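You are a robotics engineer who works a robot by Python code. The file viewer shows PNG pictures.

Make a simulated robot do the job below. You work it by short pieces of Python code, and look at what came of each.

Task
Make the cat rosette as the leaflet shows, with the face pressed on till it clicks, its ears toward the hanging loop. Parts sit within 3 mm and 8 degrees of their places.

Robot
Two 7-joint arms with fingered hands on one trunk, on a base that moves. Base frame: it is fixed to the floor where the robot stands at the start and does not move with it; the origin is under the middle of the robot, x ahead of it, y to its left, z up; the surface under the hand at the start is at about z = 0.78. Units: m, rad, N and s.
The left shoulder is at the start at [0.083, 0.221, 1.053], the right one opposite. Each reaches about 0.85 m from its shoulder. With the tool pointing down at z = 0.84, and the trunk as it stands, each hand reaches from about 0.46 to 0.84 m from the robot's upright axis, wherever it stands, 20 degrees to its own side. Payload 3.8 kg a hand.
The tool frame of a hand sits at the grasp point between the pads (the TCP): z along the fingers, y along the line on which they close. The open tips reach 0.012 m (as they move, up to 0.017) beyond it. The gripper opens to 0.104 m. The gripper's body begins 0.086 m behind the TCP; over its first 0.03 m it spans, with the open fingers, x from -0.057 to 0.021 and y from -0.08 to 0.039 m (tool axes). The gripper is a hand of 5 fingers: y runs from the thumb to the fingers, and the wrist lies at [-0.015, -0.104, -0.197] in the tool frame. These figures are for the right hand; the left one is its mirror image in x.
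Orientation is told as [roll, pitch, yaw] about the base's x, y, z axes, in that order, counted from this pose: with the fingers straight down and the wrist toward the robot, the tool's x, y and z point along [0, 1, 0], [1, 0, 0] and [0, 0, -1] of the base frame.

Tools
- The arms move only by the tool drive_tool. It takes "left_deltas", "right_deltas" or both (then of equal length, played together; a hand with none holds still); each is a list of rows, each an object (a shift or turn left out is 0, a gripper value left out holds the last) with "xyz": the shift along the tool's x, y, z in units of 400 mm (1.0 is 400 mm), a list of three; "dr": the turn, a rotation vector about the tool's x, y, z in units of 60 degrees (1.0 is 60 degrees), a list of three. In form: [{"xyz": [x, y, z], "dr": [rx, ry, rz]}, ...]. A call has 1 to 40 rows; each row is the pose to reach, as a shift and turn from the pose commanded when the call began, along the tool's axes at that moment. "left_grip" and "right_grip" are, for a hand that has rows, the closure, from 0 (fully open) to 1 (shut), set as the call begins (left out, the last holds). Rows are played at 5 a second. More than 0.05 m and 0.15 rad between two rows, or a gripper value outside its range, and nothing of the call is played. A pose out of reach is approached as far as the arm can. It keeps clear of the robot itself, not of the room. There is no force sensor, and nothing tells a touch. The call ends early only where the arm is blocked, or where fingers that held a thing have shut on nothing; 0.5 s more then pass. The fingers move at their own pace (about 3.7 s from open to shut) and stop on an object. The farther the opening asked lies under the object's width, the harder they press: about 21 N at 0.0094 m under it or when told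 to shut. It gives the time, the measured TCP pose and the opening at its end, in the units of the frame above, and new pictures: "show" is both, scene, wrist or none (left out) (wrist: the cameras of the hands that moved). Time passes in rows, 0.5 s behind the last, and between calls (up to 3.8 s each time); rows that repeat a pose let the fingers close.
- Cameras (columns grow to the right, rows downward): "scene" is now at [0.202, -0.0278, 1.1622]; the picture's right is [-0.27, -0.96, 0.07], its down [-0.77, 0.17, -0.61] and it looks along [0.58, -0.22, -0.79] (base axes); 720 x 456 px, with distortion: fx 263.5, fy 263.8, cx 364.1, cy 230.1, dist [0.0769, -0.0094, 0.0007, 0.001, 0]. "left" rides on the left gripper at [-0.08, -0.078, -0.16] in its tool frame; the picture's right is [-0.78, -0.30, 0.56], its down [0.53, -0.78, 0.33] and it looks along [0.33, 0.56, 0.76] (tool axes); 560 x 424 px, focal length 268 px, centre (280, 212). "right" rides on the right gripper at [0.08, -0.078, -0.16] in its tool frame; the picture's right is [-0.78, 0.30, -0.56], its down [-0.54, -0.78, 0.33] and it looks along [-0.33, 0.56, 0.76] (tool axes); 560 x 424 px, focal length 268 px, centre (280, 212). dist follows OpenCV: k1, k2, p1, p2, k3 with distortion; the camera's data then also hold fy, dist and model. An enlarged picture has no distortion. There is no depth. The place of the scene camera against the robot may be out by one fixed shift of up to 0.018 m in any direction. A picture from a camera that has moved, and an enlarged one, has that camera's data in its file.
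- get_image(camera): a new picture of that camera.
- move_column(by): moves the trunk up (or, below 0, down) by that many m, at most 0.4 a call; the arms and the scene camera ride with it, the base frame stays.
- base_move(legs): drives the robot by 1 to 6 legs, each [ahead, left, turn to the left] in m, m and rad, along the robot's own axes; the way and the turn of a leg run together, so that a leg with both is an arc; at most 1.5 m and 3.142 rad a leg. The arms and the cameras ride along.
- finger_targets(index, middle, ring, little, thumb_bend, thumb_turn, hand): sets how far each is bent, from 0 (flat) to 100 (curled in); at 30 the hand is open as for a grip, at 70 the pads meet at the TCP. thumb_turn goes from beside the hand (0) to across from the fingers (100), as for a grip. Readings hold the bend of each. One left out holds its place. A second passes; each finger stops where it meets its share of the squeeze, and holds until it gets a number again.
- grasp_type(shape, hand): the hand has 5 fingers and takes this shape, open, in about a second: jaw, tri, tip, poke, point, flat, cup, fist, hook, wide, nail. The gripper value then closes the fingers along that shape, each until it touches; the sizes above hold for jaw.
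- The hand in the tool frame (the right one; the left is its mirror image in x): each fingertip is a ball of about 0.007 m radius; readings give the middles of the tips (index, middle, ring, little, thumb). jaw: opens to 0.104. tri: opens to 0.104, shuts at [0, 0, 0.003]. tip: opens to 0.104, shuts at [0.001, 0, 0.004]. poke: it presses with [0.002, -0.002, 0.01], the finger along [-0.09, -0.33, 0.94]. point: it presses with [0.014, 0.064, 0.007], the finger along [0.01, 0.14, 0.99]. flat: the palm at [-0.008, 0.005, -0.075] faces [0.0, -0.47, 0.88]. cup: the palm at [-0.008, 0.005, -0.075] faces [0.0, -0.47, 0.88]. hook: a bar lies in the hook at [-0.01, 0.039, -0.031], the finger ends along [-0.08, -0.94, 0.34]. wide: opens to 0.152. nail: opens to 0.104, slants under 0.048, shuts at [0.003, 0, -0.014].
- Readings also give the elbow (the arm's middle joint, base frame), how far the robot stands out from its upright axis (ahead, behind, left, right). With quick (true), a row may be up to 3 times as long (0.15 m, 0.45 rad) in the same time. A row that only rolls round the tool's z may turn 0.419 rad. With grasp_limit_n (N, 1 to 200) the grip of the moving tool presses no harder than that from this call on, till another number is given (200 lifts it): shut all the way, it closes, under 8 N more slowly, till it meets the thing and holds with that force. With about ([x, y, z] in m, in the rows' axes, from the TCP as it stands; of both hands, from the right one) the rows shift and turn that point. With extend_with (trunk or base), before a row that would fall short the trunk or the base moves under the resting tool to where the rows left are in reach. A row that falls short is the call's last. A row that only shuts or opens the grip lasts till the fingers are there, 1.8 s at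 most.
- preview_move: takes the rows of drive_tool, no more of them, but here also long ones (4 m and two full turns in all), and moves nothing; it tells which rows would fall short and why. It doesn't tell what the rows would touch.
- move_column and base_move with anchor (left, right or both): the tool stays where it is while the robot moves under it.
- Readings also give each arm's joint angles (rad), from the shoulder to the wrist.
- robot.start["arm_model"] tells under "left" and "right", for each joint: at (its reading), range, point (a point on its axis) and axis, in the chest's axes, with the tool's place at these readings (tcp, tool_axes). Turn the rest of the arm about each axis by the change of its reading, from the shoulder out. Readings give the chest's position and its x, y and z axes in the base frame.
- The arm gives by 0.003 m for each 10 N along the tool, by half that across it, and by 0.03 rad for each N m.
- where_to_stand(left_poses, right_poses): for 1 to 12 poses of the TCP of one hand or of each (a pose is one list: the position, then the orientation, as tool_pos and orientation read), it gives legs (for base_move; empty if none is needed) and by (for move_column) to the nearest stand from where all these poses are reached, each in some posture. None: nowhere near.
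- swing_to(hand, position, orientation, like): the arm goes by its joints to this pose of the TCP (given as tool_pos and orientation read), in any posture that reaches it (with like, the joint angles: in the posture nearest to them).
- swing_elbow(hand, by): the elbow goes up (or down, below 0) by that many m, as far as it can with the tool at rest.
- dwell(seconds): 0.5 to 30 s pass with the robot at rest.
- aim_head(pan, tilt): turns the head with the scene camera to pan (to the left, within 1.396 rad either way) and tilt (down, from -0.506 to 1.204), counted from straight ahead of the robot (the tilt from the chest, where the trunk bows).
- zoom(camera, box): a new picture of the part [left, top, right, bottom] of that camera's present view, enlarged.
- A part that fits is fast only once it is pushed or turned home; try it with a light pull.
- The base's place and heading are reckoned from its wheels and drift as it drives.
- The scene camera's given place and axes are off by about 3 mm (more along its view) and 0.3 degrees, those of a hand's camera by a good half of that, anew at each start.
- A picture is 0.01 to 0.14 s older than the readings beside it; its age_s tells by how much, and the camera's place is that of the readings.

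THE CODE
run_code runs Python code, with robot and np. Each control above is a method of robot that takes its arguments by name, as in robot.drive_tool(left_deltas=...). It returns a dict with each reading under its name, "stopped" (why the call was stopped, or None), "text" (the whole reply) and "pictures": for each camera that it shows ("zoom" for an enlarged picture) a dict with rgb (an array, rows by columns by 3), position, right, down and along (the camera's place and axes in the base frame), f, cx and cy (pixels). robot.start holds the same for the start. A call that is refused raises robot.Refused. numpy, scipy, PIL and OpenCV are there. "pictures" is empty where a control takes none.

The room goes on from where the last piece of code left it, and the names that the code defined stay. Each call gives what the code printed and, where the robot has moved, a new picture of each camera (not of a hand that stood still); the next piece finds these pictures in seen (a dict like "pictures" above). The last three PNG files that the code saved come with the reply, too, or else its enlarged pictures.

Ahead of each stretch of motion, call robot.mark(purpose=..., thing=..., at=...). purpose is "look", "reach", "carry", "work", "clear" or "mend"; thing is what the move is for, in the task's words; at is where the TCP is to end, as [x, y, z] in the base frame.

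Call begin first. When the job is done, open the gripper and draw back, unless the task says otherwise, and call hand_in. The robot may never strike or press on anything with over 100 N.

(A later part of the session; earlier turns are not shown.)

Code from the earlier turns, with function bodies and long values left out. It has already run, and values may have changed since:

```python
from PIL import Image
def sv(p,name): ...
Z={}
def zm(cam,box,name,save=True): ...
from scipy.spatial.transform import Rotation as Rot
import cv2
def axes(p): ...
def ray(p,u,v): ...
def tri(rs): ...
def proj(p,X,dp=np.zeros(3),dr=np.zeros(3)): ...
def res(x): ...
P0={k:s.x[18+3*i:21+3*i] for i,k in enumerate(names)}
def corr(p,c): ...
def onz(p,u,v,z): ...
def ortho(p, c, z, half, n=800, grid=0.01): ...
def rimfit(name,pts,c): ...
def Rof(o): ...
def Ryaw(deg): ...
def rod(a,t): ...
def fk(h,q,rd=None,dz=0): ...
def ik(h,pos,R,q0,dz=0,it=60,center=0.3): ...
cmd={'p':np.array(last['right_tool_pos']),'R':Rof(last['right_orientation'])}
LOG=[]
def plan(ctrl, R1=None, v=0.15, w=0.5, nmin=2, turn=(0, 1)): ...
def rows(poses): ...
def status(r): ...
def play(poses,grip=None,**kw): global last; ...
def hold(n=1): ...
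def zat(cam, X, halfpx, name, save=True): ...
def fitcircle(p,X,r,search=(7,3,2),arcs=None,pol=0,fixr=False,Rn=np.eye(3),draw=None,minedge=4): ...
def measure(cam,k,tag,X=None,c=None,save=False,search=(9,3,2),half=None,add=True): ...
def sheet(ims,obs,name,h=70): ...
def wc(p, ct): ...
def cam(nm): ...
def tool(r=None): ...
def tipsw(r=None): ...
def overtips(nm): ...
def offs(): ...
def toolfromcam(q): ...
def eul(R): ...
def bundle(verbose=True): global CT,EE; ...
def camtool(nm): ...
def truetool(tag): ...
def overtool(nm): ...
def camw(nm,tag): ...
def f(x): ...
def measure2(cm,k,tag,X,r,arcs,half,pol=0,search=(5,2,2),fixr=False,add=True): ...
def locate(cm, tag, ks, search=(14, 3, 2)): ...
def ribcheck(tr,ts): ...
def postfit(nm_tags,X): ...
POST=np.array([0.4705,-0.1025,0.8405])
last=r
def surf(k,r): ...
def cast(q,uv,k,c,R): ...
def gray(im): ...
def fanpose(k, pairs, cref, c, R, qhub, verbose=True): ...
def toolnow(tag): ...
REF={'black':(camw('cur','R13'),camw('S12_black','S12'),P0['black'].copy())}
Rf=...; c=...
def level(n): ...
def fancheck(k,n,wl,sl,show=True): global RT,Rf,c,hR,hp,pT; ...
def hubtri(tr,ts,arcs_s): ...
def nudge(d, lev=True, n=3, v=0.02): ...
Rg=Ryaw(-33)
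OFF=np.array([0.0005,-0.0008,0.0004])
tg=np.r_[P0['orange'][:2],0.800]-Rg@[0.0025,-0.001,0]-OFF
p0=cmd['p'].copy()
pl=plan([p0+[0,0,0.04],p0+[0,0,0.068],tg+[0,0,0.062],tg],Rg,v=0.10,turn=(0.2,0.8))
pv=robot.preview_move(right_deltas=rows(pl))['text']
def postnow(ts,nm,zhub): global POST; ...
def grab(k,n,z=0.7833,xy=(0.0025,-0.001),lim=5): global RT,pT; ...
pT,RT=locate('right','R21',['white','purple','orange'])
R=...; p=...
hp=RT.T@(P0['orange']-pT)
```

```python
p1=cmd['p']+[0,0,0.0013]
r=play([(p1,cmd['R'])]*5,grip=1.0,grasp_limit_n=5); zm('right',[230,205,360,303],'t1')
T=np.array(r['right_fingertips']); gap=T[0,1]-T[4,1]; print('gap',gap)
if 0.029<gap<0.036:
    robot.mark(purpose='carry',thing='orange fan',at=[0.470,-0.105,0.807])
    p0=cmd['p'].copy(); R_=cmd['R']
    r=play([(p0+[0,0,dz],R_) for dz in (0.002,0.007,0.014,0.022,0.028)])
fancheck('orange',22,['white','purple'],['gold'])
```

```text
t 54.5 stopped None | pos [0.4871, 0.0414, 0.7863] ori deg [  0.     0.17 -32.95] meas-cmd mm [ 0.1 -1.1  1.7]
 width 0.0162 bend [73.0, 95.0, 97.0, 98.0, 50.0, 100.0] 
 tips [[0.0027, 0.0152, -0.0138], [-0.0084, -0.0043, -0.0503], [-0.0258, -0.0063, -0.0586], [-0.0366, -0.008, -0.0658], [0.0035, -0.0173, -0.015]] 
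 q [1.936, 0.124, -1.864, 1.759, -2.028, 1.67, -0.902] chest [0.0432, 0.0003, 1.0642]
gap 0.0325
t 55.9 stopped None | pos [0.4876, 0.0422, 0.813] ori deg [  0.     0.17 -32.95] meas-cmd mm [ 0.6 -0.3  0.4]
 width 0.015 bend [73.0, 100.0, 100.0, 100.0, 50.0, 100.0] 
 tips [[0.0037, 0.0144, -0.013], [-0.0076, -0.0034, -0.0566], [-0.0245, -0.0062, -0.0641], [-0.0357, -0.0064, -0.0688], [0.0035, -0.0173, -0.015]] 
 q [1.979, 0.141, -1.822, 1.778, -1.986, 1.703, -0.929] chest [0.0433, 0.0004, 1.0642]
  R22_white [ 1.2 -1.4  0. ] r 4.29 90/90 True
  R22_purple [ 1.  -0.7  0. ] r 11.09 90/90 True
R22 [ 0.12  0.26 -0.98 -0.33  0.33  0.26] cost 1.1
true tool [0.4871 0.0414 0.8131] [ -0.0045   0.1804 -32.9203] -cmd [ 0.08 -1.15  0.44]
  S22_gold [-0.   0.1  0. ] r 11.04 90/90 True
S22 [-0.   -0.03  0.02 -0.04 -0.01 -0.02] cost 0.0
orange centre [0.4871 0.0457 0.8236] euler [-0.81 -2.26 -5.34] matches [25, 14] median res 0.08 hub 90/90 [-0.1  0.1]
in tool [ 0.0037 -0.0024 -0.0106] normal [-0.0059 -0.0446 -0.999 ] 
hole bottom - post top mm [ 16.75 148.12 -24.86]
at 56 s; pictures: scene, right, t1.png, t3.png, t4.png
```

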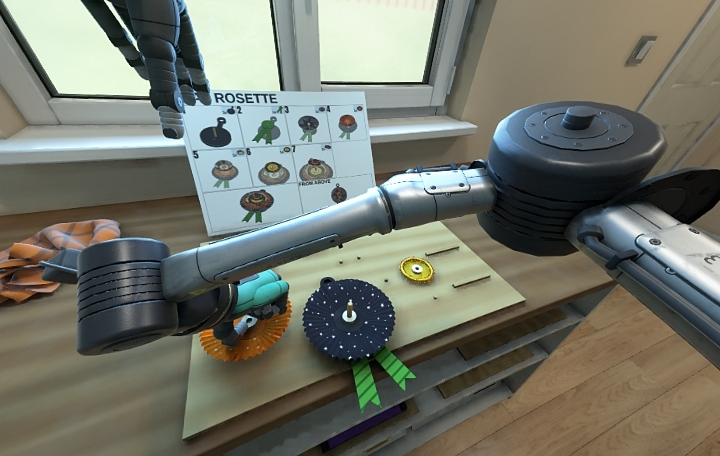

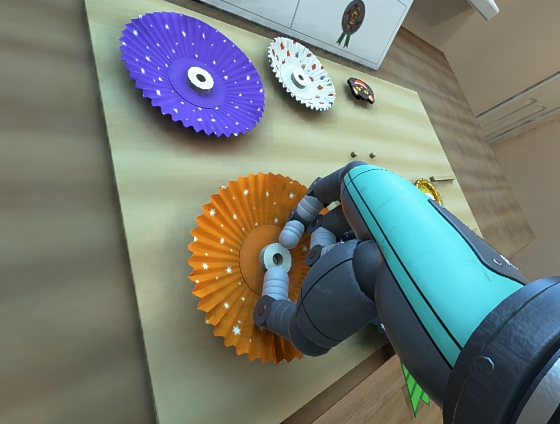

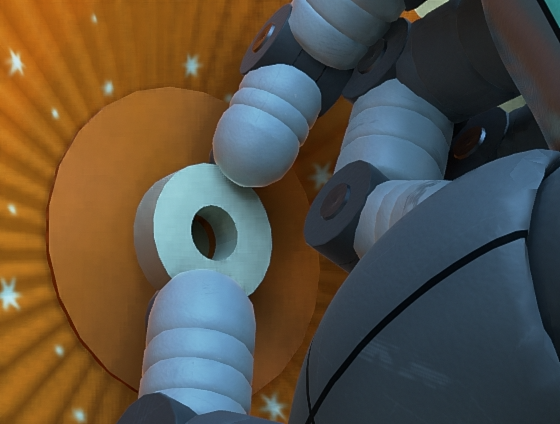

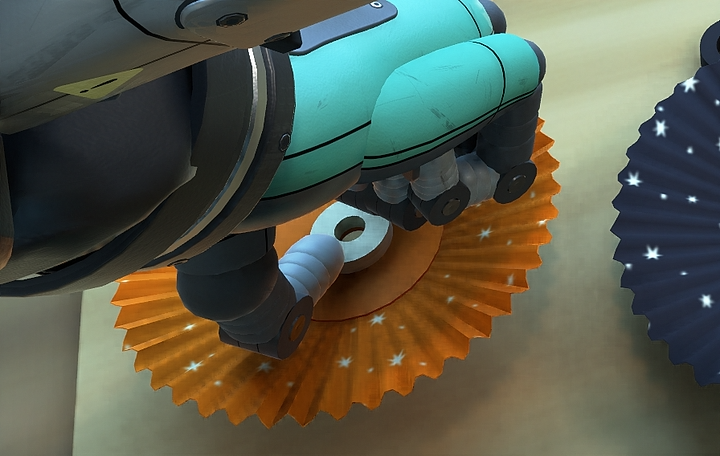

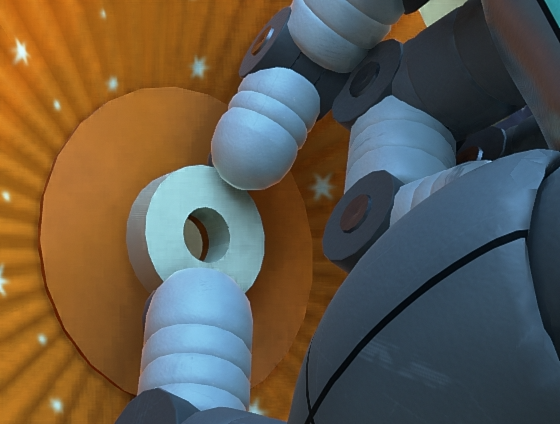

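```python
def carry(lift=0.055,v=0.09,gap=0.004,off=np.array([0.0003,-0.001,0.0004])):
    Rp=level(Rf[:,2])@cmd['R']
    tg=POST+[0,0,0.008+gap]-Rp@hp-off
    pl=plan([cmd['p']+[0,0,lift],tg+[0,0,0.035],tg+[0,0,0.008],tg],Rp,v=v,turn=(0,0.8))
    pv=robot.preview_move(right_deltas=rows(pl))['text']; print(pv[:60])
    assert pv.startswith('every')
    return play(pl)
r=carry()
fancheck('orange',23,['white'],['gold','purple']); X=hubtri('R23','S23',[(70,130),(195,290)])
```

```text
every row is in reach
right fingertips at the last pose, as 
t 58.8 stopped None | pos [0.4711, -0.1071, 0.8404] ori deg [ -0.46   2.12 -32.83] meas-cmd mm [ 1.1 -1.4 -1.1]
 width 0.015 bend [73.0, 100.0, 100.0, 100.0, 50.0, 100.0] 
 tips [[0.0037, 0.0144, -0.013], [-0.0076, -0.0034, -0.0566], [-0.0245, -0.0062, -0.0641], [-0.0357, -0.0064, -0.0688], [0.0035, -0.0173, -0.015]] 
 q [2.061, 0.686, -1.827, 2.196, -2.018, 1.681, -1.07] chest [0.0433, 0.0002, 1.0642]
  R23_white [ 2.3 -2.   0. ] r 4.31 90/90 True
R23 [-0.21  1.62 -1.34 -0.32  0.89  0.21] cost 1.7
true tool [ 0.4707 -0.1074  0.8409] [ -0.4005   2.1493 -32.7954] -cmd [ 0.78 -1.73 -0.57]
  S23_gold [0. 0. 0.] r 11.04 90/90 True
  S23_purple [ 0.1 -0.   0. ] r 11.04 90/90 True
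S23 [-0.03  0.    0.01 -0.09  0.05  0.1 ] cost 0.0
orange centre [ 0.4712 -0.1035  0.8506] euler [-1.28 -1.03 -5.62] matches [26, 26] median res 0.30 hub 89/90 [-0.4  0.1]
in tool [ 0.0035 -0.0021 -0.0097] normal [ 0.0047 -0.0636 -0.998 ] 
hole bottom - post top mm [ 0.68 -1.18  2.15]
(array([ 0.4712, -0.1036,  0.8506]), np.float64(0.004309300940831162), array([205.5434, 234.8748]), '89/90')
(array([ 0.4712, -0.1036,  0.8506]), np.float64(0.011057232381446364), array([205.5353, 234.8849]), '62/90')
(array([ 0.4713, -0.1036,  0.8446]), np.float64(0.025434771875127), array([185.3398, 240.4597]), '47/47')
(array([ 0.4712, -0.1033,  0.8446]), np.float64(0.025492162203870305), array([356.8468, 239.8079]), '51/52')
[ 0.4711 -0.1032  0.8509] [np.float64(0.17), np.float64(0.17)] hole bottom - post [ 0.56 -0.91  2.37]
at 59 s; pictures: scene, right, t3.png, t4.png, a.png
```

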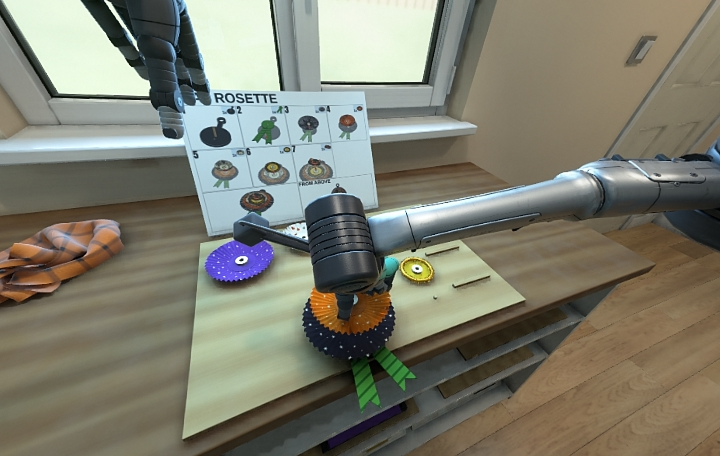

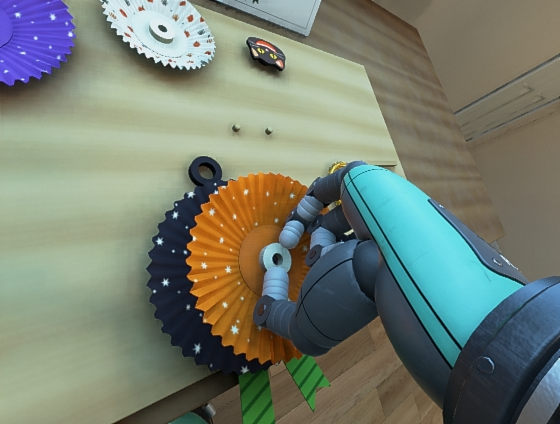

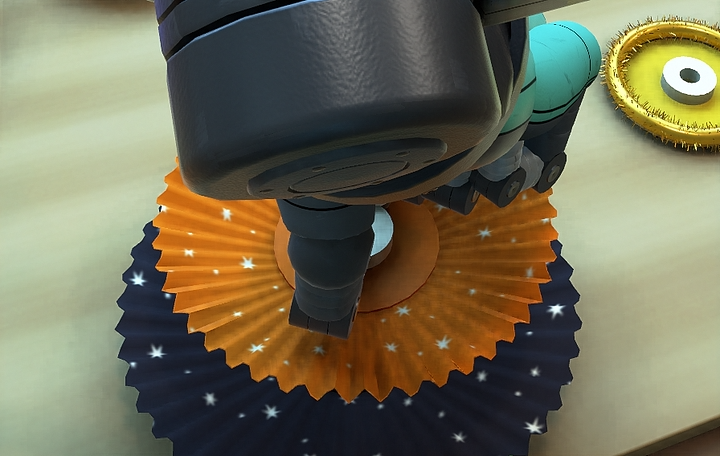

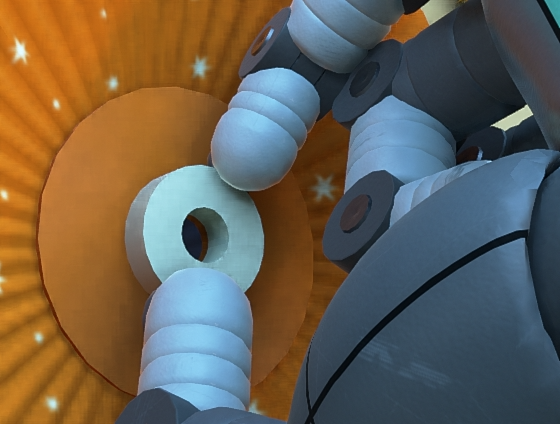

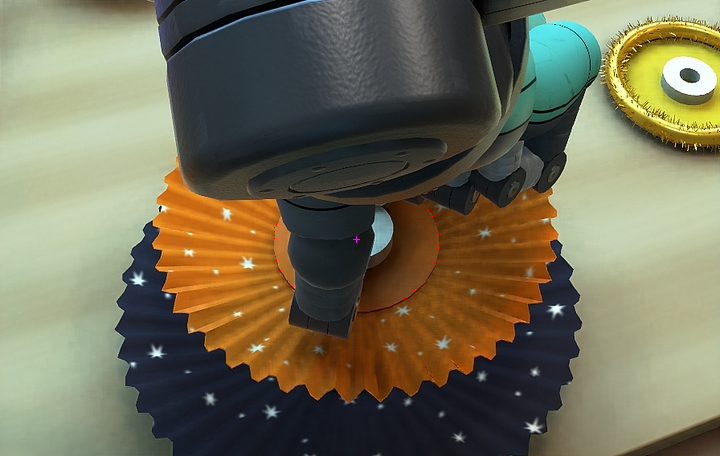

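```python
def thread(dxy,steps=(0.001,0.0025,0.0045,0.007,0.010,0.013)):
    p0=cmd['p'].copy(); R_=cmd['R']
    return play([(p0+np.r_[dxy,-dz],R_) for dz in steps])
c0=c.copy()
r=thread([0,0.0001])
fancheck('orange',24,['white'],['gold','purple'],show=False); sv(Z['t4'],'t1.png')
if c[2]<c0[2]-0.0112 and Rf[2,2]>np.cos(np.radians(4)):
    r=play(plan([cmd['p']+[0,0,0.8178-c[2]]],v=0.03))
    robot.mark(purpose='clear',thing='orange fan',at=[0.470,-0.105,0.86])
    r=play(hold(3),grip=1-0.028/0.104)
    zm('right',[230,205,360,303],'t4')
```

```text
t 60.5 stopped None | pos [0.4695, -0.1073, 0.828] ori deg [ -0.52   2.06 -32.77] meas-cmd mm [-0.5 -1.7 -0.5]
 width 0.015 bend [73.0, 100.0, 100.0, 100.0, 50.0, 100.0] 
 tips [[0.0026, 0.0141, -0.0138], [-0.0076, -0.0034, -0.0566], [-0.0245, -0.0062, -0.0641], [-0.0357, -0.0064, -0.0688], [0.0035, -0.0173, -0.015]] 
 q [2.04, 0.679, -1.847, 2.192, -2.046, 1.669, -1.056] chest [0.0433, 0.0003, 1.0642]
  R24_white [2.8 0.3 0. ] r 4.31 90/90 True
R24 [-1.19 -0.57 -1.36 -0.25 -0.19 -0.05] cost 0.0
true tool [ 0.4706 -0.1068  0.8292] [ -0.5145   2.0878 -32.7726] -cmd [ 0.62 -1.18  0.75]
  S24_gold [ 0. -0.  0.] r 11.03 90/90 True
  S24_purple [ 0.1 -0.   0. ] r 11.05 90/90 True
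S24 [-0.03  0.02 -0.01 -0.04  0.05  0.08] cost 0.0
orange centre [ 0.471  -0.1028  0.8389] euler [-1.22 -1.45 -5.6 ] matches [25, 27] median res 0.29 hub 90/90 [-0.6  0.3]
in tool [ 0.0035 -0.0022 -0.0097] normal [-0.0015 -0.0686 -0.9976] 
hole bottom - post top mm [ 0.55 -0.44 -9.57]
t 61.7 stopped None | pos [0.4709, -0.1051, 0.8087] ori deg [ -0.52   2.12 -32.95] meas-cmd mm [0.9 0.5 1.4]
 width 0.0144 bend [73.0, 100.0, 100.0, 100.0, 50.0, 100.0] 
 tips [[0.0026, 0.0141, -0.0138], [-0.0076, -0.0034, -0.0566], [-0.0251, -0.0051, -0.0644], [-0.0357, -0.0064, -0.0688], [0.0031, -0.0168, -0.0141]] 
 q [2.002, 0.667, -1.88, 2.18, -2.098, 1.644, -1.033] chest [0.0433, 0.0003, 1.0642]
t 63.4 stopped None | pos [0.4708, -0.1049, 0.8089] ori deg [ -0.46   2.06 -32.77] meas-cmd mm [0.8 0.7 1.6]
 width 0.0275 bend [71.0, 93.0, 96.0, 96.0, 50.0, 100.0] 
 tips [[0.0026, 0.0212, -0.0127], [-0.0083, -0.0039, -0.0471], [-0.0248, -0.0069, -0.0559], [-0.0361, -0.0077, -0.0616], [0.002, -0.0223, -0.0153]] 
 q [2.004, 0.667, -1.88, 2.18, -2.098, 1.644, -1.033] chest [0.0433, 0.0003, 1.0642]
at 63 s; pictures: scene, right, t1.png, t4.png
```

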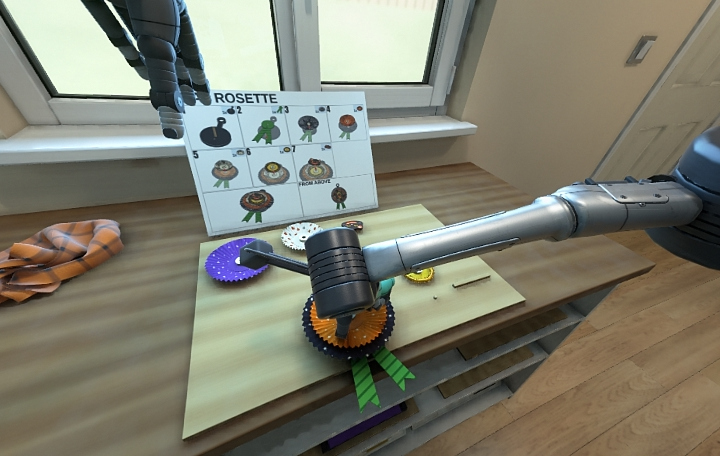

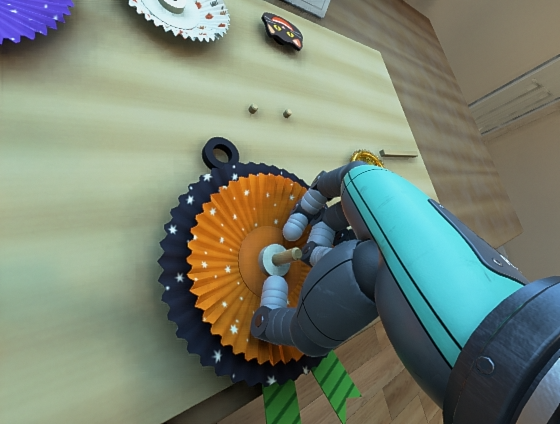

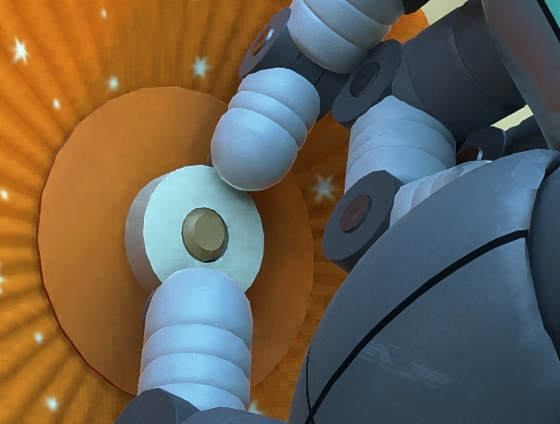

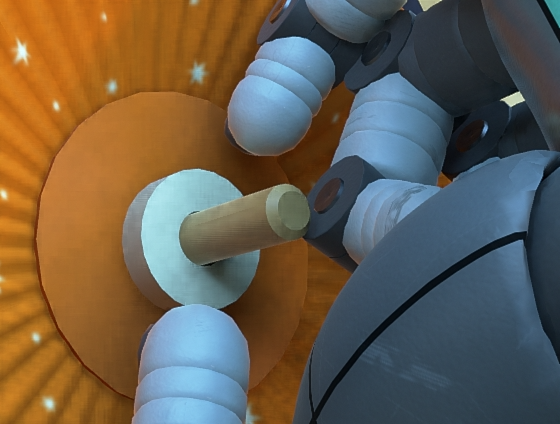

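```python
robot.mark(purpose='reach',thing='white fan',at=[0.701,-0.053,0.786])
Rg=Ryaw(-33)@Rot.from_euler('x',2.0,degrees=True).as_matrix(); print(eul(Rg))
HG=np.array([0.003,-0.0016,-0.0105])
tg=P0['white']+[0,0,0.015]-Rg@HG-OFF
p0=cmd['p'].copy()
pl=plan([p0+[0,0,0.035],p0+[0,0,0.06],tg+[0,0,0.06],tg],Rg,v=0.12,turn=(0.2,0.8))
pv=robot.preview_move(right_deltas=rows(pl))['text']; print(pv, np.array([p for p,R in pl])[:5])
if pv.startswith('every'):
    r=play(pl)
    pT,RT=locate('right','R25',['white']); print('hub in tool',RT.T@(P0['white']-pT))
    zm('right',[130,150,410,362],'ref_white'); locate('scene','S25',['gold','purple'])
    zat('scene',POST-[0,0,0.03],65,'t3'); postnow('S25','t3',0.8168)
```

```text
[ -0.   2. -33.]
every row is in reach
right fingertips at the last pose, as now bent (base frame): [[0.719, -0.063, 0.814], [0.694, -0.058, 0.849], [0.682, -0.071, 0.858], [0.676, -0.08, 0.864], [0.683, -0.04, 0.817]] [[ 0.47   -0.1056  0.8165]
 [ 0.47   -0.1056  0.8318]
 [ 0.47   -0.1056  0.8524]
 [ 0.4892 -0.1012  0.8624]
 [ 0.5163 -0.0949  0.8644]]
t 66.6 stopped None | pos [0.6997, -0.0512, 0.8006] ori deg [ -0.23   2.06 -32.83] meas-cmd mm [-0.4  1.3 -0.3]
 width 0.0275 bend [71.0, 93.0, 95.0, 96.0, 50.0, 100.0] 
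 tips [[0.0026, 0.0212, -0.0127], [-0.0083, -0.0039, -0.0471], [-0.0248, -0.0069, -0.0559], [-0.0361, -0.0077, -0.0616], [0.002, -0.0223, -0.0153]] 
 q [1.866, 0.145, -1.822, 1.016, -2.028, 1.337, -1.587] chest [0.0445, 0.0005, 1.0648]
  R25_white [ 0.9 -0.9  0. ] r 4.33 90/90 True
R25 [-0.72  0.69 -0.63 -0.76 -0.1  -0.98] cost 0.1
true tool [ 0.7    -0.0521  0.8013] [ -0.201    2.0981 -32.7787] -cmd [-0.14  0.41  0.36]
hub in tool [0.0023 0.0001 0.0044]
  S25_gold [-0.1  0.   0. ] r 11.03 90/90 True
  S25_purple [-0. -0.  0.] r 11.03 90/90 True
S25 [ 0.01 -0.    0.02 -0.06 -0.02  0.06] cost 0.0
post [ 0.4708 -0.102   0.8405] 54/54 hub (at nominal z) [ 0.4709 -0.1018  0.8168] 0.011009959053267016 79/90
at 67 s; pictures: scene, right, ref_white.png, t3.png, a.png
```

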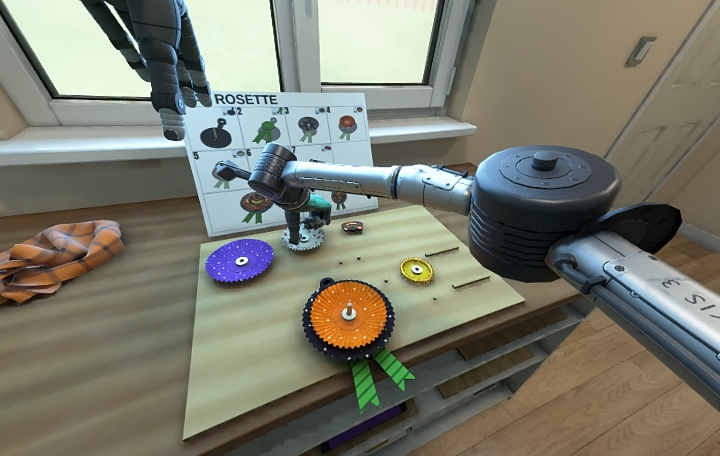

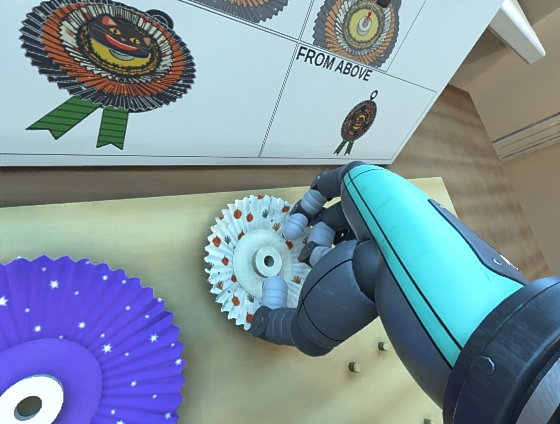

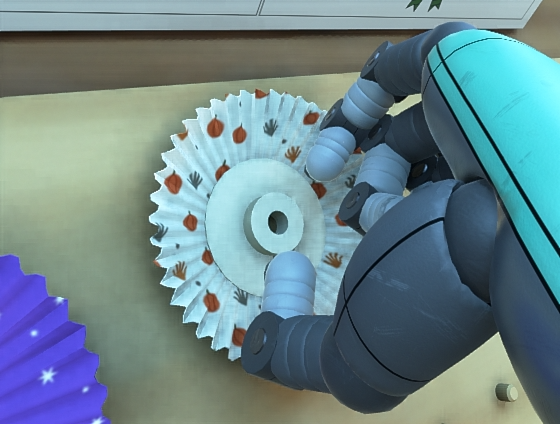

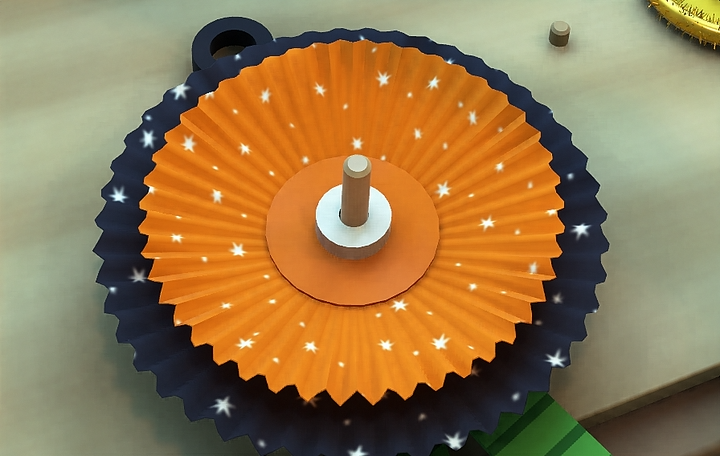

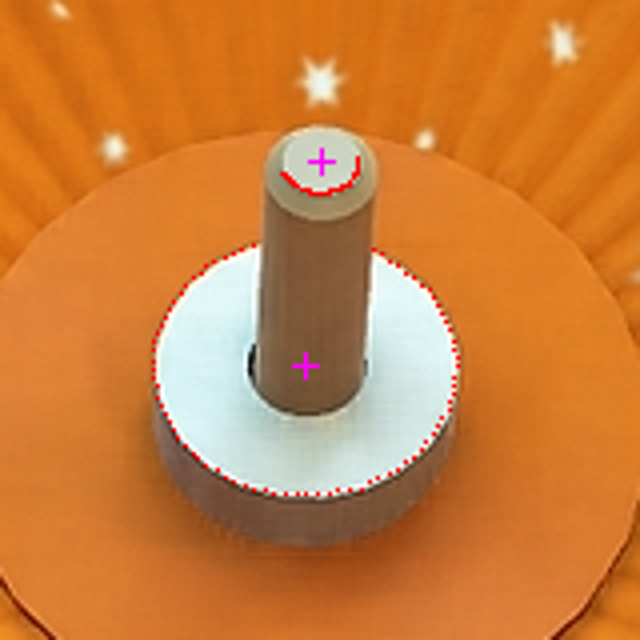

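```python
REF['white']=(camw('ref_white','R25'),camw('S8_white','S8'),P0['white'].copy())
want=P0['white']-RT@[0.003,-0.0016,-0.011]+[0,0.0005,0]
r=play(plan([cmd['p']+want-pT],v=0.02))
hp=np.array([0.003,-0.0016,-0.0105]); hR=RT.T
fancheck('white',26,['purple'],['gold','purple'])
```

```text
t 67.7 stopped None | pos [0.7015, -0.0534, 0.7899] ori deg [  0.     1.78 -32.83] meas-cmd mm [ 0.8 -0.2  4.4]
 width 0.0279 bend [71.0, 93.0, 95.0, 96.0, 50.0, 100.0] 
 tips [[0.002, 0.0205, -0.0141], [-0.0083, -0.0039, -0.0471], [-0.0248, -0.0069, -0.0559], [-0.0361, -0.0077, -0.0616], [0.002, -0.0223, -0.0153]] 
 q [1.845, 0.14, -1.833, 1.0, -2.04, 1.312, -1.578] chest [0.0426, -0.0005, 1.064]
  R26_purple [-0.   0.1  0. ] r 11.08 36/90 False
R26 [ 0.14  0.08 -0.57 -1.03  0.   -0.21] cost 0.0
true tool [ 0.7013 -0.0536  0.7906] [  0.0496   1.808  -32.8171] -cmd [ 0.61 -0.44  5.1 ]
  S26_gold [-0.  0.  0.] r 11.02 90/90 True
  S26_purple [ 0. -0.  0.] r 11.04 90/90 True
S26 [-0.01  0.01  0.01 -0.04  0.01  0.07] cost 0.0
white centre [ 0.7015 -0.0503  0.7972] euler [-0.05 -0.04 -0.01] matches [29, 6] median res 0.09 hub 90/90 [-0.1 -0. ]
in tool [ 0.0029 -0.0019 -0.0066] normal [ 0.0013 -0.0326 -0.9995] 
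hole bottom - post top mm [230.67  51.63 -51.28]
at 68 s; pictures: scene, right, t3.png, t4.png
```

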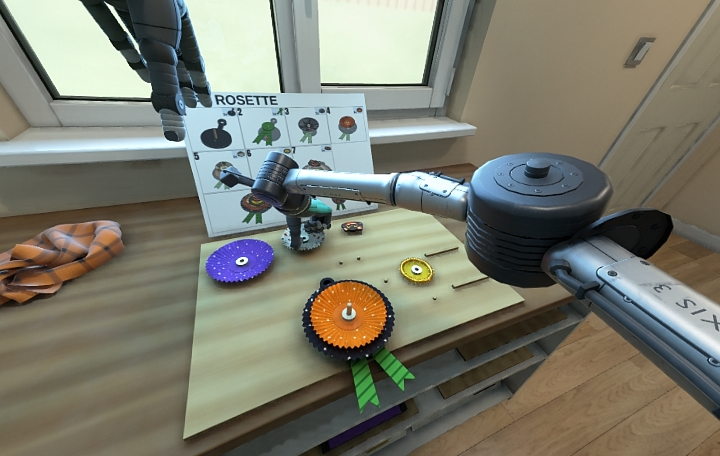

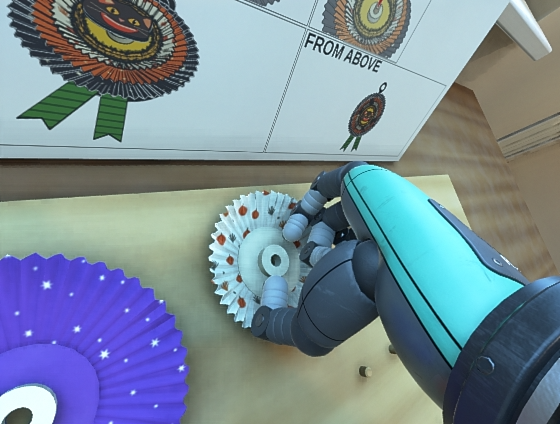

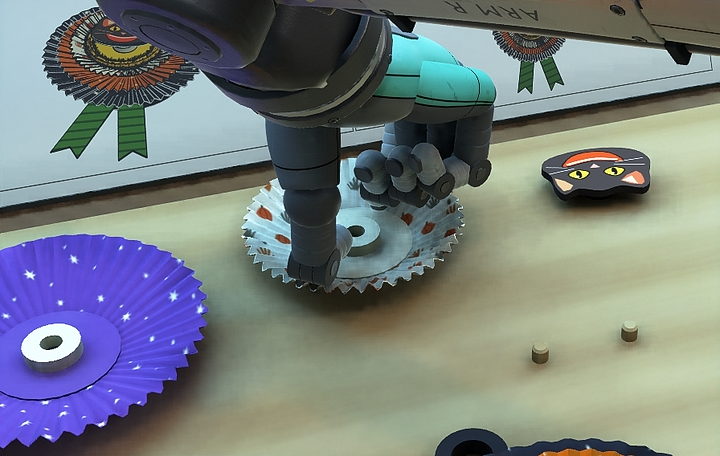

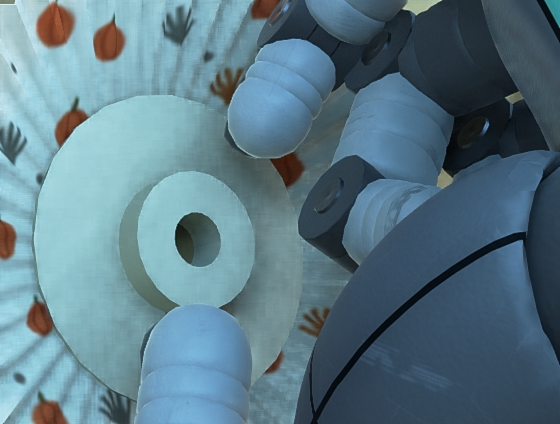

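```python
for l in LOG[-4:]:
    p,R,_,_=fk('right',l[1]['right_joint angles'],l[1]); print(l[1]['time_s'],((p-l[0]['p'])*1000).round(1),((np.array(l[1]['right_tool_pos'])-l[0]['p'])*1000).round(1),l[1]['chest axes'][0],l[1]['left_tool_pos'])
print(last['text'])
zat('scene',P0['white']+[0,0,0.01],30,'t3')
zm('right',[240,255,320,316],'t1')
zm('right',[255,190,345,258],'t2')
qt=camtool('t4'); o,d=ray(qt,277,20); print('index knuckle',o+d*(0.0105-o[0])/d[0])
print('thumb nail corner',onz(qt,150,327,-0.0066),'index nail',onz(qt,228,140,-0.0066),onz(qt,238,150,-0.0066))
```

```text
61.7 [-0.1 -0.2  1.2] [0.9 0.5 1.4] [0.9671, 0.0, -0.2543] [0.555, 0.0571, 1.097]
63.4 [ 0.4 -0.2  1.9] [0.8 0.7 1.6] [0.9671, 0.0, -0.2544] [0.555, 0.0571, 1.097]
66.6 [0.4 1.  1.3] [-0.4  1.3 -0.3] [0.9675, 0.0, -0.2529] [0.5551, 0.0571, 1.097]
67.7 [ 0.6 -0.8  3.9] [ 0.8 -0.2  4.4] [0.9679, -0.0001, -0.2514] [0.555, 0.0574, 1.0964]
time_s: 67.7
left_tool_pos: [0.555, 0.0574, 1.0964]
left_orientation: [-0.002, 0.001, -0.001]
left_width: 0.1037
left_shape: jaw
left_bend: [30.0, 30.0, 30.0, 30.0, 30.0, 97.0]
left_fingertips: [[-0.0059, 0.0577, 0.0033], [0.0108, 0.0582, 0.0043], [0.0279, 0.0602, 0.0003], [0.0434, 0.0571, -0.0187], [-0.0005, -0.0591, 0.0017]]
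left_joint angles: [1.826, 0.356, -0.841, 1.655, 0.946, -2.007, 0.929]
left_elbow: [0.3623, 0.3027, 1.0756]
right_tool_pos: [0.7015, -0.0534, 0.7899]
right_orientation: [0.0, 0.031, -0.573]
right_width: 0.0279
right_shape: nail
right_bend: [71.0, 93.0, 95.0, 96.0, 50.0, 100.0]
right_fingertips: [[0.002, 0.0205, -0.0141], [-0.0083, -0.0039, -0.0471], [-0.0248, -0.0069, -0.0559], [-0.0361, -0.0077, -0.0616], [0.002, -0.0223, -0.0153]]
right_joint angles: [1.845, 0.14, -1.833, 1.0, -2.04, 1.312, -1.578]
right_elbow: [0.3751, -0.2346, 1.0549]
right joints allow a turn about the tool's z of: [0.524, -1.047]
trunk travel left (down, up): [-0.142, 0.314]
robot x, y, heading: [0.0022, 0.0043, 0.002]
stands out: [0.76, 0.316, 0.378, 0.309]
chest position: [0.0426, -0.0005, 1.064]
chest axes: [[0.9679, -0.0001, -0.2514], [0.0001, 1.0, -0.0001], [0.2514, 0.0, 0.9679]]
head pan, tilt: [-0.278, 0.4]
index knuckle [ 0.0105  0.0308 -0.0228]
thumb nail corner [ 0.0057 -0.0184 -0.0066] index nail [ 0.0037  0.0167 -0.0066] [ 0.0013  0.0161 -0.0066]
at 68 s; pictures: t3.png, t1.png, t2.png
```

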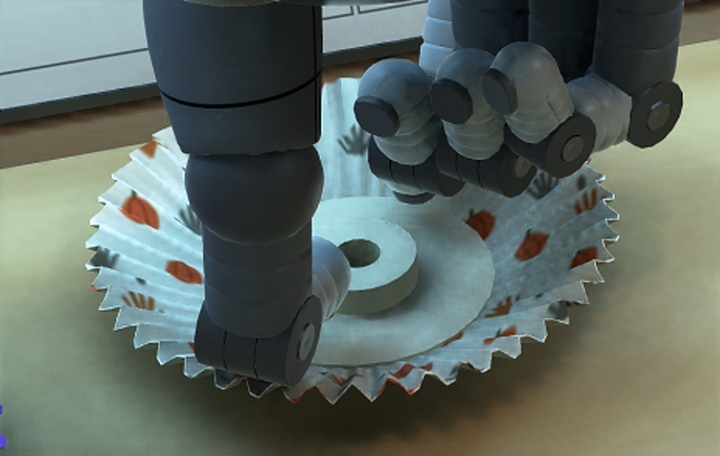

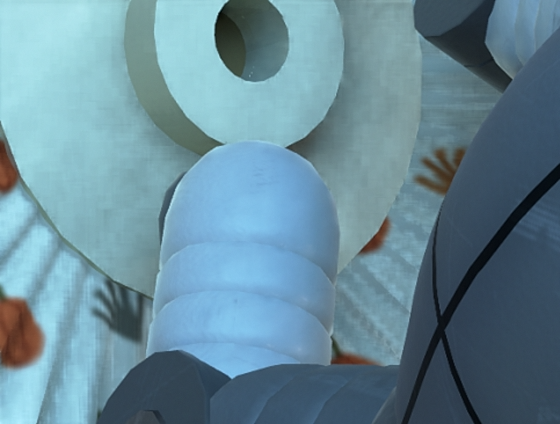

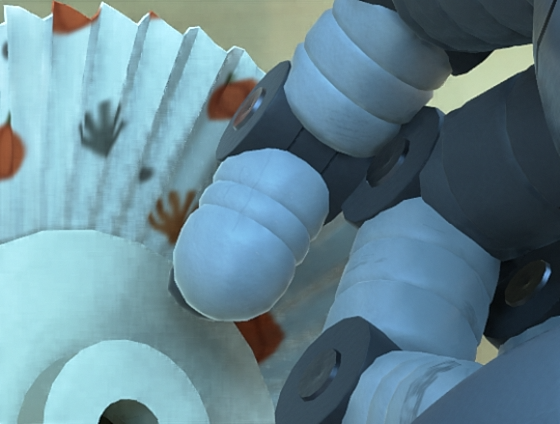

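```python
zm('right',[130,150,410,362],'t1',False)
a=Z['ref_white']['rgb']; b=Z['t1']['rgb']
ga,gb=[cv2.cvtColor(x,cv2.COLOR_RGB2GRAY) for x in (a,b)]
im=np.stack([ga,gb,gb],-1)[30:424,200:480]; Image.fromarray(im).resize((280*3,394*3),Image.BICUBIC).save('a.png')
pts={'thumb cap':(259,338),'thumb distal':(287,295),'index cap':(353,101),'index dist':(336,137),'index pip':(372,61),'middle cap':(352,203),'thenar':(390,210)}
p0_=np.array(list(pts.values()),np.float32)[:,None]
p1_,st,er=cv2.calcOpticalFlowPyrLK(gray(a),gray(b),p0_,None,winSize=(17,17),maxLevel=1)
for k,d in zip(pts,(p1_-p0_)[:,0]): print(k,d.round(2))
sc=camw('t3','S26')
o,d=ray(sc,306,342); o=RT.T@(o-pT); d=RT.T@d
for x in (-0.006,-0.008,-0.010): print(o+d*(x-o[0])/d[0])
print(d)
```

```text
thumb cap [ 1.03 -0.6 ]
thumb distal [ 1.73 -0.38]
index cap [0.17 0.57]
index dist [-0.52  0.72]
index pip [0.21 0.59]
middle cap [-0.05  0.  ]
thenar [-0.09  0.36]
[-0.006  -0.0378 -0.0138]
[-0.008  -0.0411 -0.0169]
[-0.01   -0.0444 -0.02  ]
[0.4023 0.6693 0.6246]
at 68 s; pictures: a.png
```

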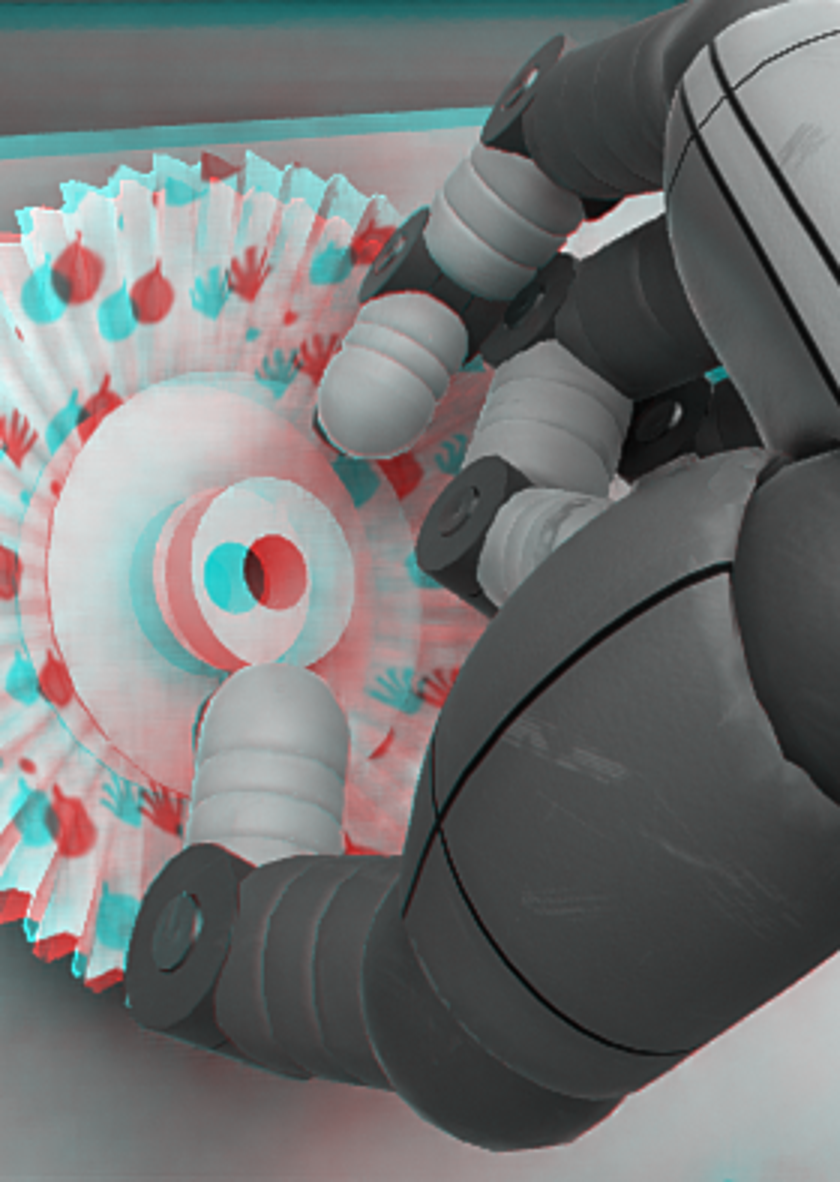

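```python
zat('scene',P0['white'],60,'t6',False)
A=ortho(camw('S8_white','S8'),P0['white'],0.8028,0.06,n=600,grid=0); B=ortho(camw('t6','S26'),P0['white'],0.8028,0.06,n=600,grid=0)
ga,gb=[np.array(x.convert('L')) for x in (A,B)]; Image.fromarray(np.stack([ga,gb,gb],-1)).save('a.png')
print(fitcircle(camw('t6','S26'),P0['white']-[0,0,0.006],0.0254,arcs=[(200,330)],search=(3,2,2),fixr=True,minedge=1.5))
print(fitcircle(camw('S8_white','S8'),P0['white']-[0,0,0.006],0.0254,arcs=[(200,330)],search=(3,2,2),fixr=True,minedge=1.5))
```

```text
(array([ 0.7012, -0.0501,  0.7909]), 0.0254, array([356.9116, 235.2293]), '34/44')
(array([ 0.7012, -0.0501,  0.7909]), 0.0254, array([357.0544, 232.8713]), '24/44')
at 68 s; pictures: a.png
```

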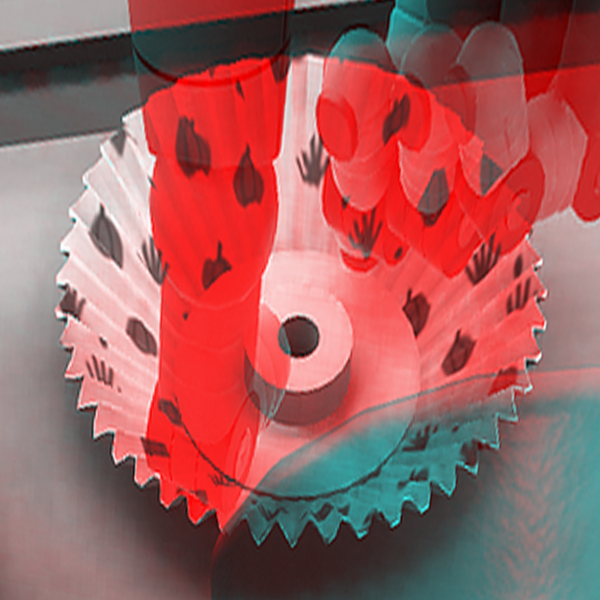

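```python
robot.mark(purpose='mend',thing='white fan',at=[0.700,-0.053,0.787])
p0=cmd['p'].copy(); R_=cmd['R']; sh=R_@[0,-0.0006,0]; sh[2]=0
r=play([(p0+[0,0,0.004],R_),(p0+sh+[0,0,0.006],R_),(p0+sh+[0,0,0.006],R_),(p0+sh+[0,0,0.006],R_),(p0+sh+[0,0,0.0045],R_),(p0+sh+[0,0,0.0025],R_),(p0+sh+[0,0,0.0005],R_)],grip=1-0.0318/0.104)
hp=np.array([0.003,-0.001,-0.0095])
fancheck('white',27,[],['gold','purple'])
```

```text
t 69.6 stopped None | pos [0.7011, -0.0533, 0.7899] ori deg [ -0.06   1.89 -32.89] meas-cmd mm [ 0.9 -0.4  3.9]
 width 0.0321 bend [70.0, 93.0, 95.0, 96.0, 50.0, 100.0] 
 tips [[0.002, 0.0223, -0.0145], [-0.0088, -0.0039, -0.0468], [-0.0241, -0.0069, -0.0549], [-0.0374, -0.0073, -0.062], [0.0013, -0.0236, -0.0149]] 
 q [1.847, 0.141, -1.833, 1.004, -2.04, 1.316, -1.576] chest [0.0429, -0.0005, 1.0638]
  S27_gold [-0. -0.  0.] r 11.03 90/90 True
  S27_purple [ 0. -0.  0.] r 11.04 90/90 True
S27 [-0.    0.02  0.01 -0.03  0.    0.07] cost 0.0
white centre [ 0.702  -0.0505  0.7972] euler [-0.    0.03 -0.49] matches [28, 7] median res 0.08 hub 90/90 [-0.1 -0. ]
in tool [ 0.0032 -0.0008 -0.0067] normal [ 0.0003 -0.0321 -0.9995] 
hole bottom - post top mm [231.19  51.47 -51.34]
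at 70 s; pictures: scene, right, t3.png, t4.png
```

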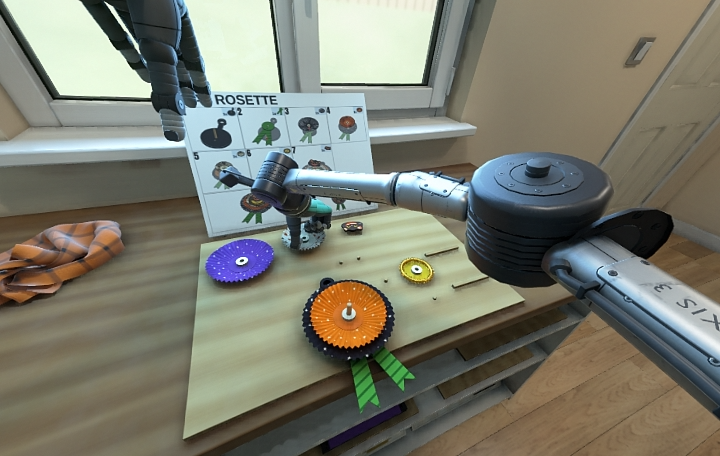

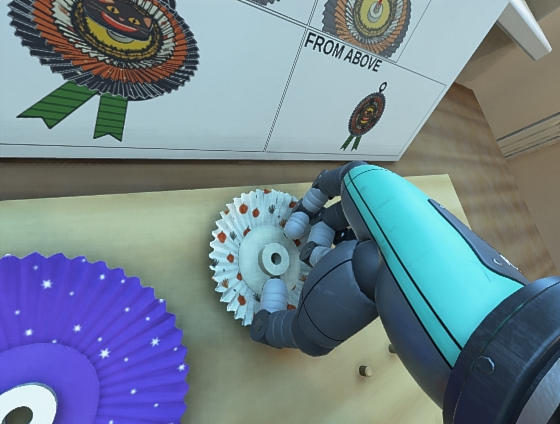

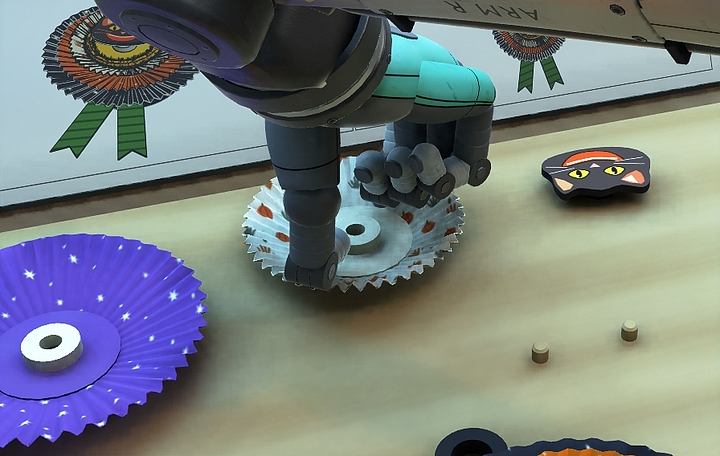

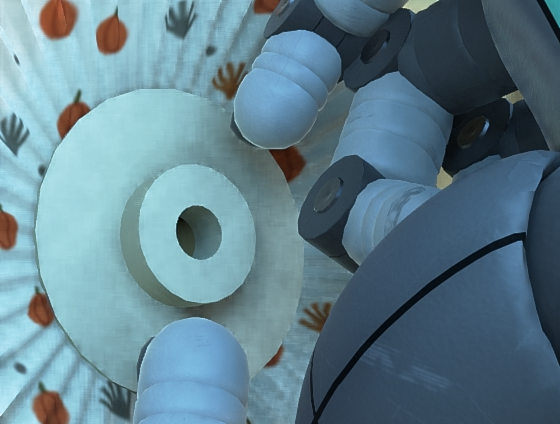

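```python
robot.mark(purpose='reach',thing='white fan',at=[0.700,-0.053,0.787])
r=play(hold(3),grip=1-0.021/0.104)
hp=np.array([0.003,-0.001,-0.0085])
fancheck('white',28,[],['gold','purple'])
```

```text
t 70.9 stopped None | pos [0.7008, -0.0534, 0.7882] ori deg [ -0.06   2.01 -32.77] meas-cmd mm [ 0.6 -0.5  2.2]
 width 0.0181 bend [73.0, 98.0, 99.0, 100.0, 50.0, 100.0] 
 tips [[0.0032, 0.0154, -0.0154], [-0.0089, -0.0034, -0.0545], [-0.0255, -0.007, -0.0623], [-0.0362, -0.0074, -0.0682], [0.0029, -0.0149, -0.0155]] 
 q [1.843, 0.141, -1.834, 1.005, -2.042, 1.314, -1.574] chest [0.0426, 0.0004, 1.0649]
  S28_gold [-0. -0.  0.] r 11.03 90/90 True
  S28_purple [0. 0. 0.] r 11.02 90/90 True
S28 [ 0.04  0.   -0.03 -0.04  0.    0.05] cost 0.0
white centre [ 0.7013 -0.0503  0.7982] euler [ 0.52  0.26 -1.63] matches [27, 7] median res 0.07 hub 90/90 [-0.1 -0. ]
in tool [ 0.0031 -0.0015 -0.01  ] normal [-0.0068 -0.0264 -0.9996] 
hole bottom - post top mm [230.47  51.74 -50.32]
at 71 s; pictures: scene, right, t3.png, t4.png
```

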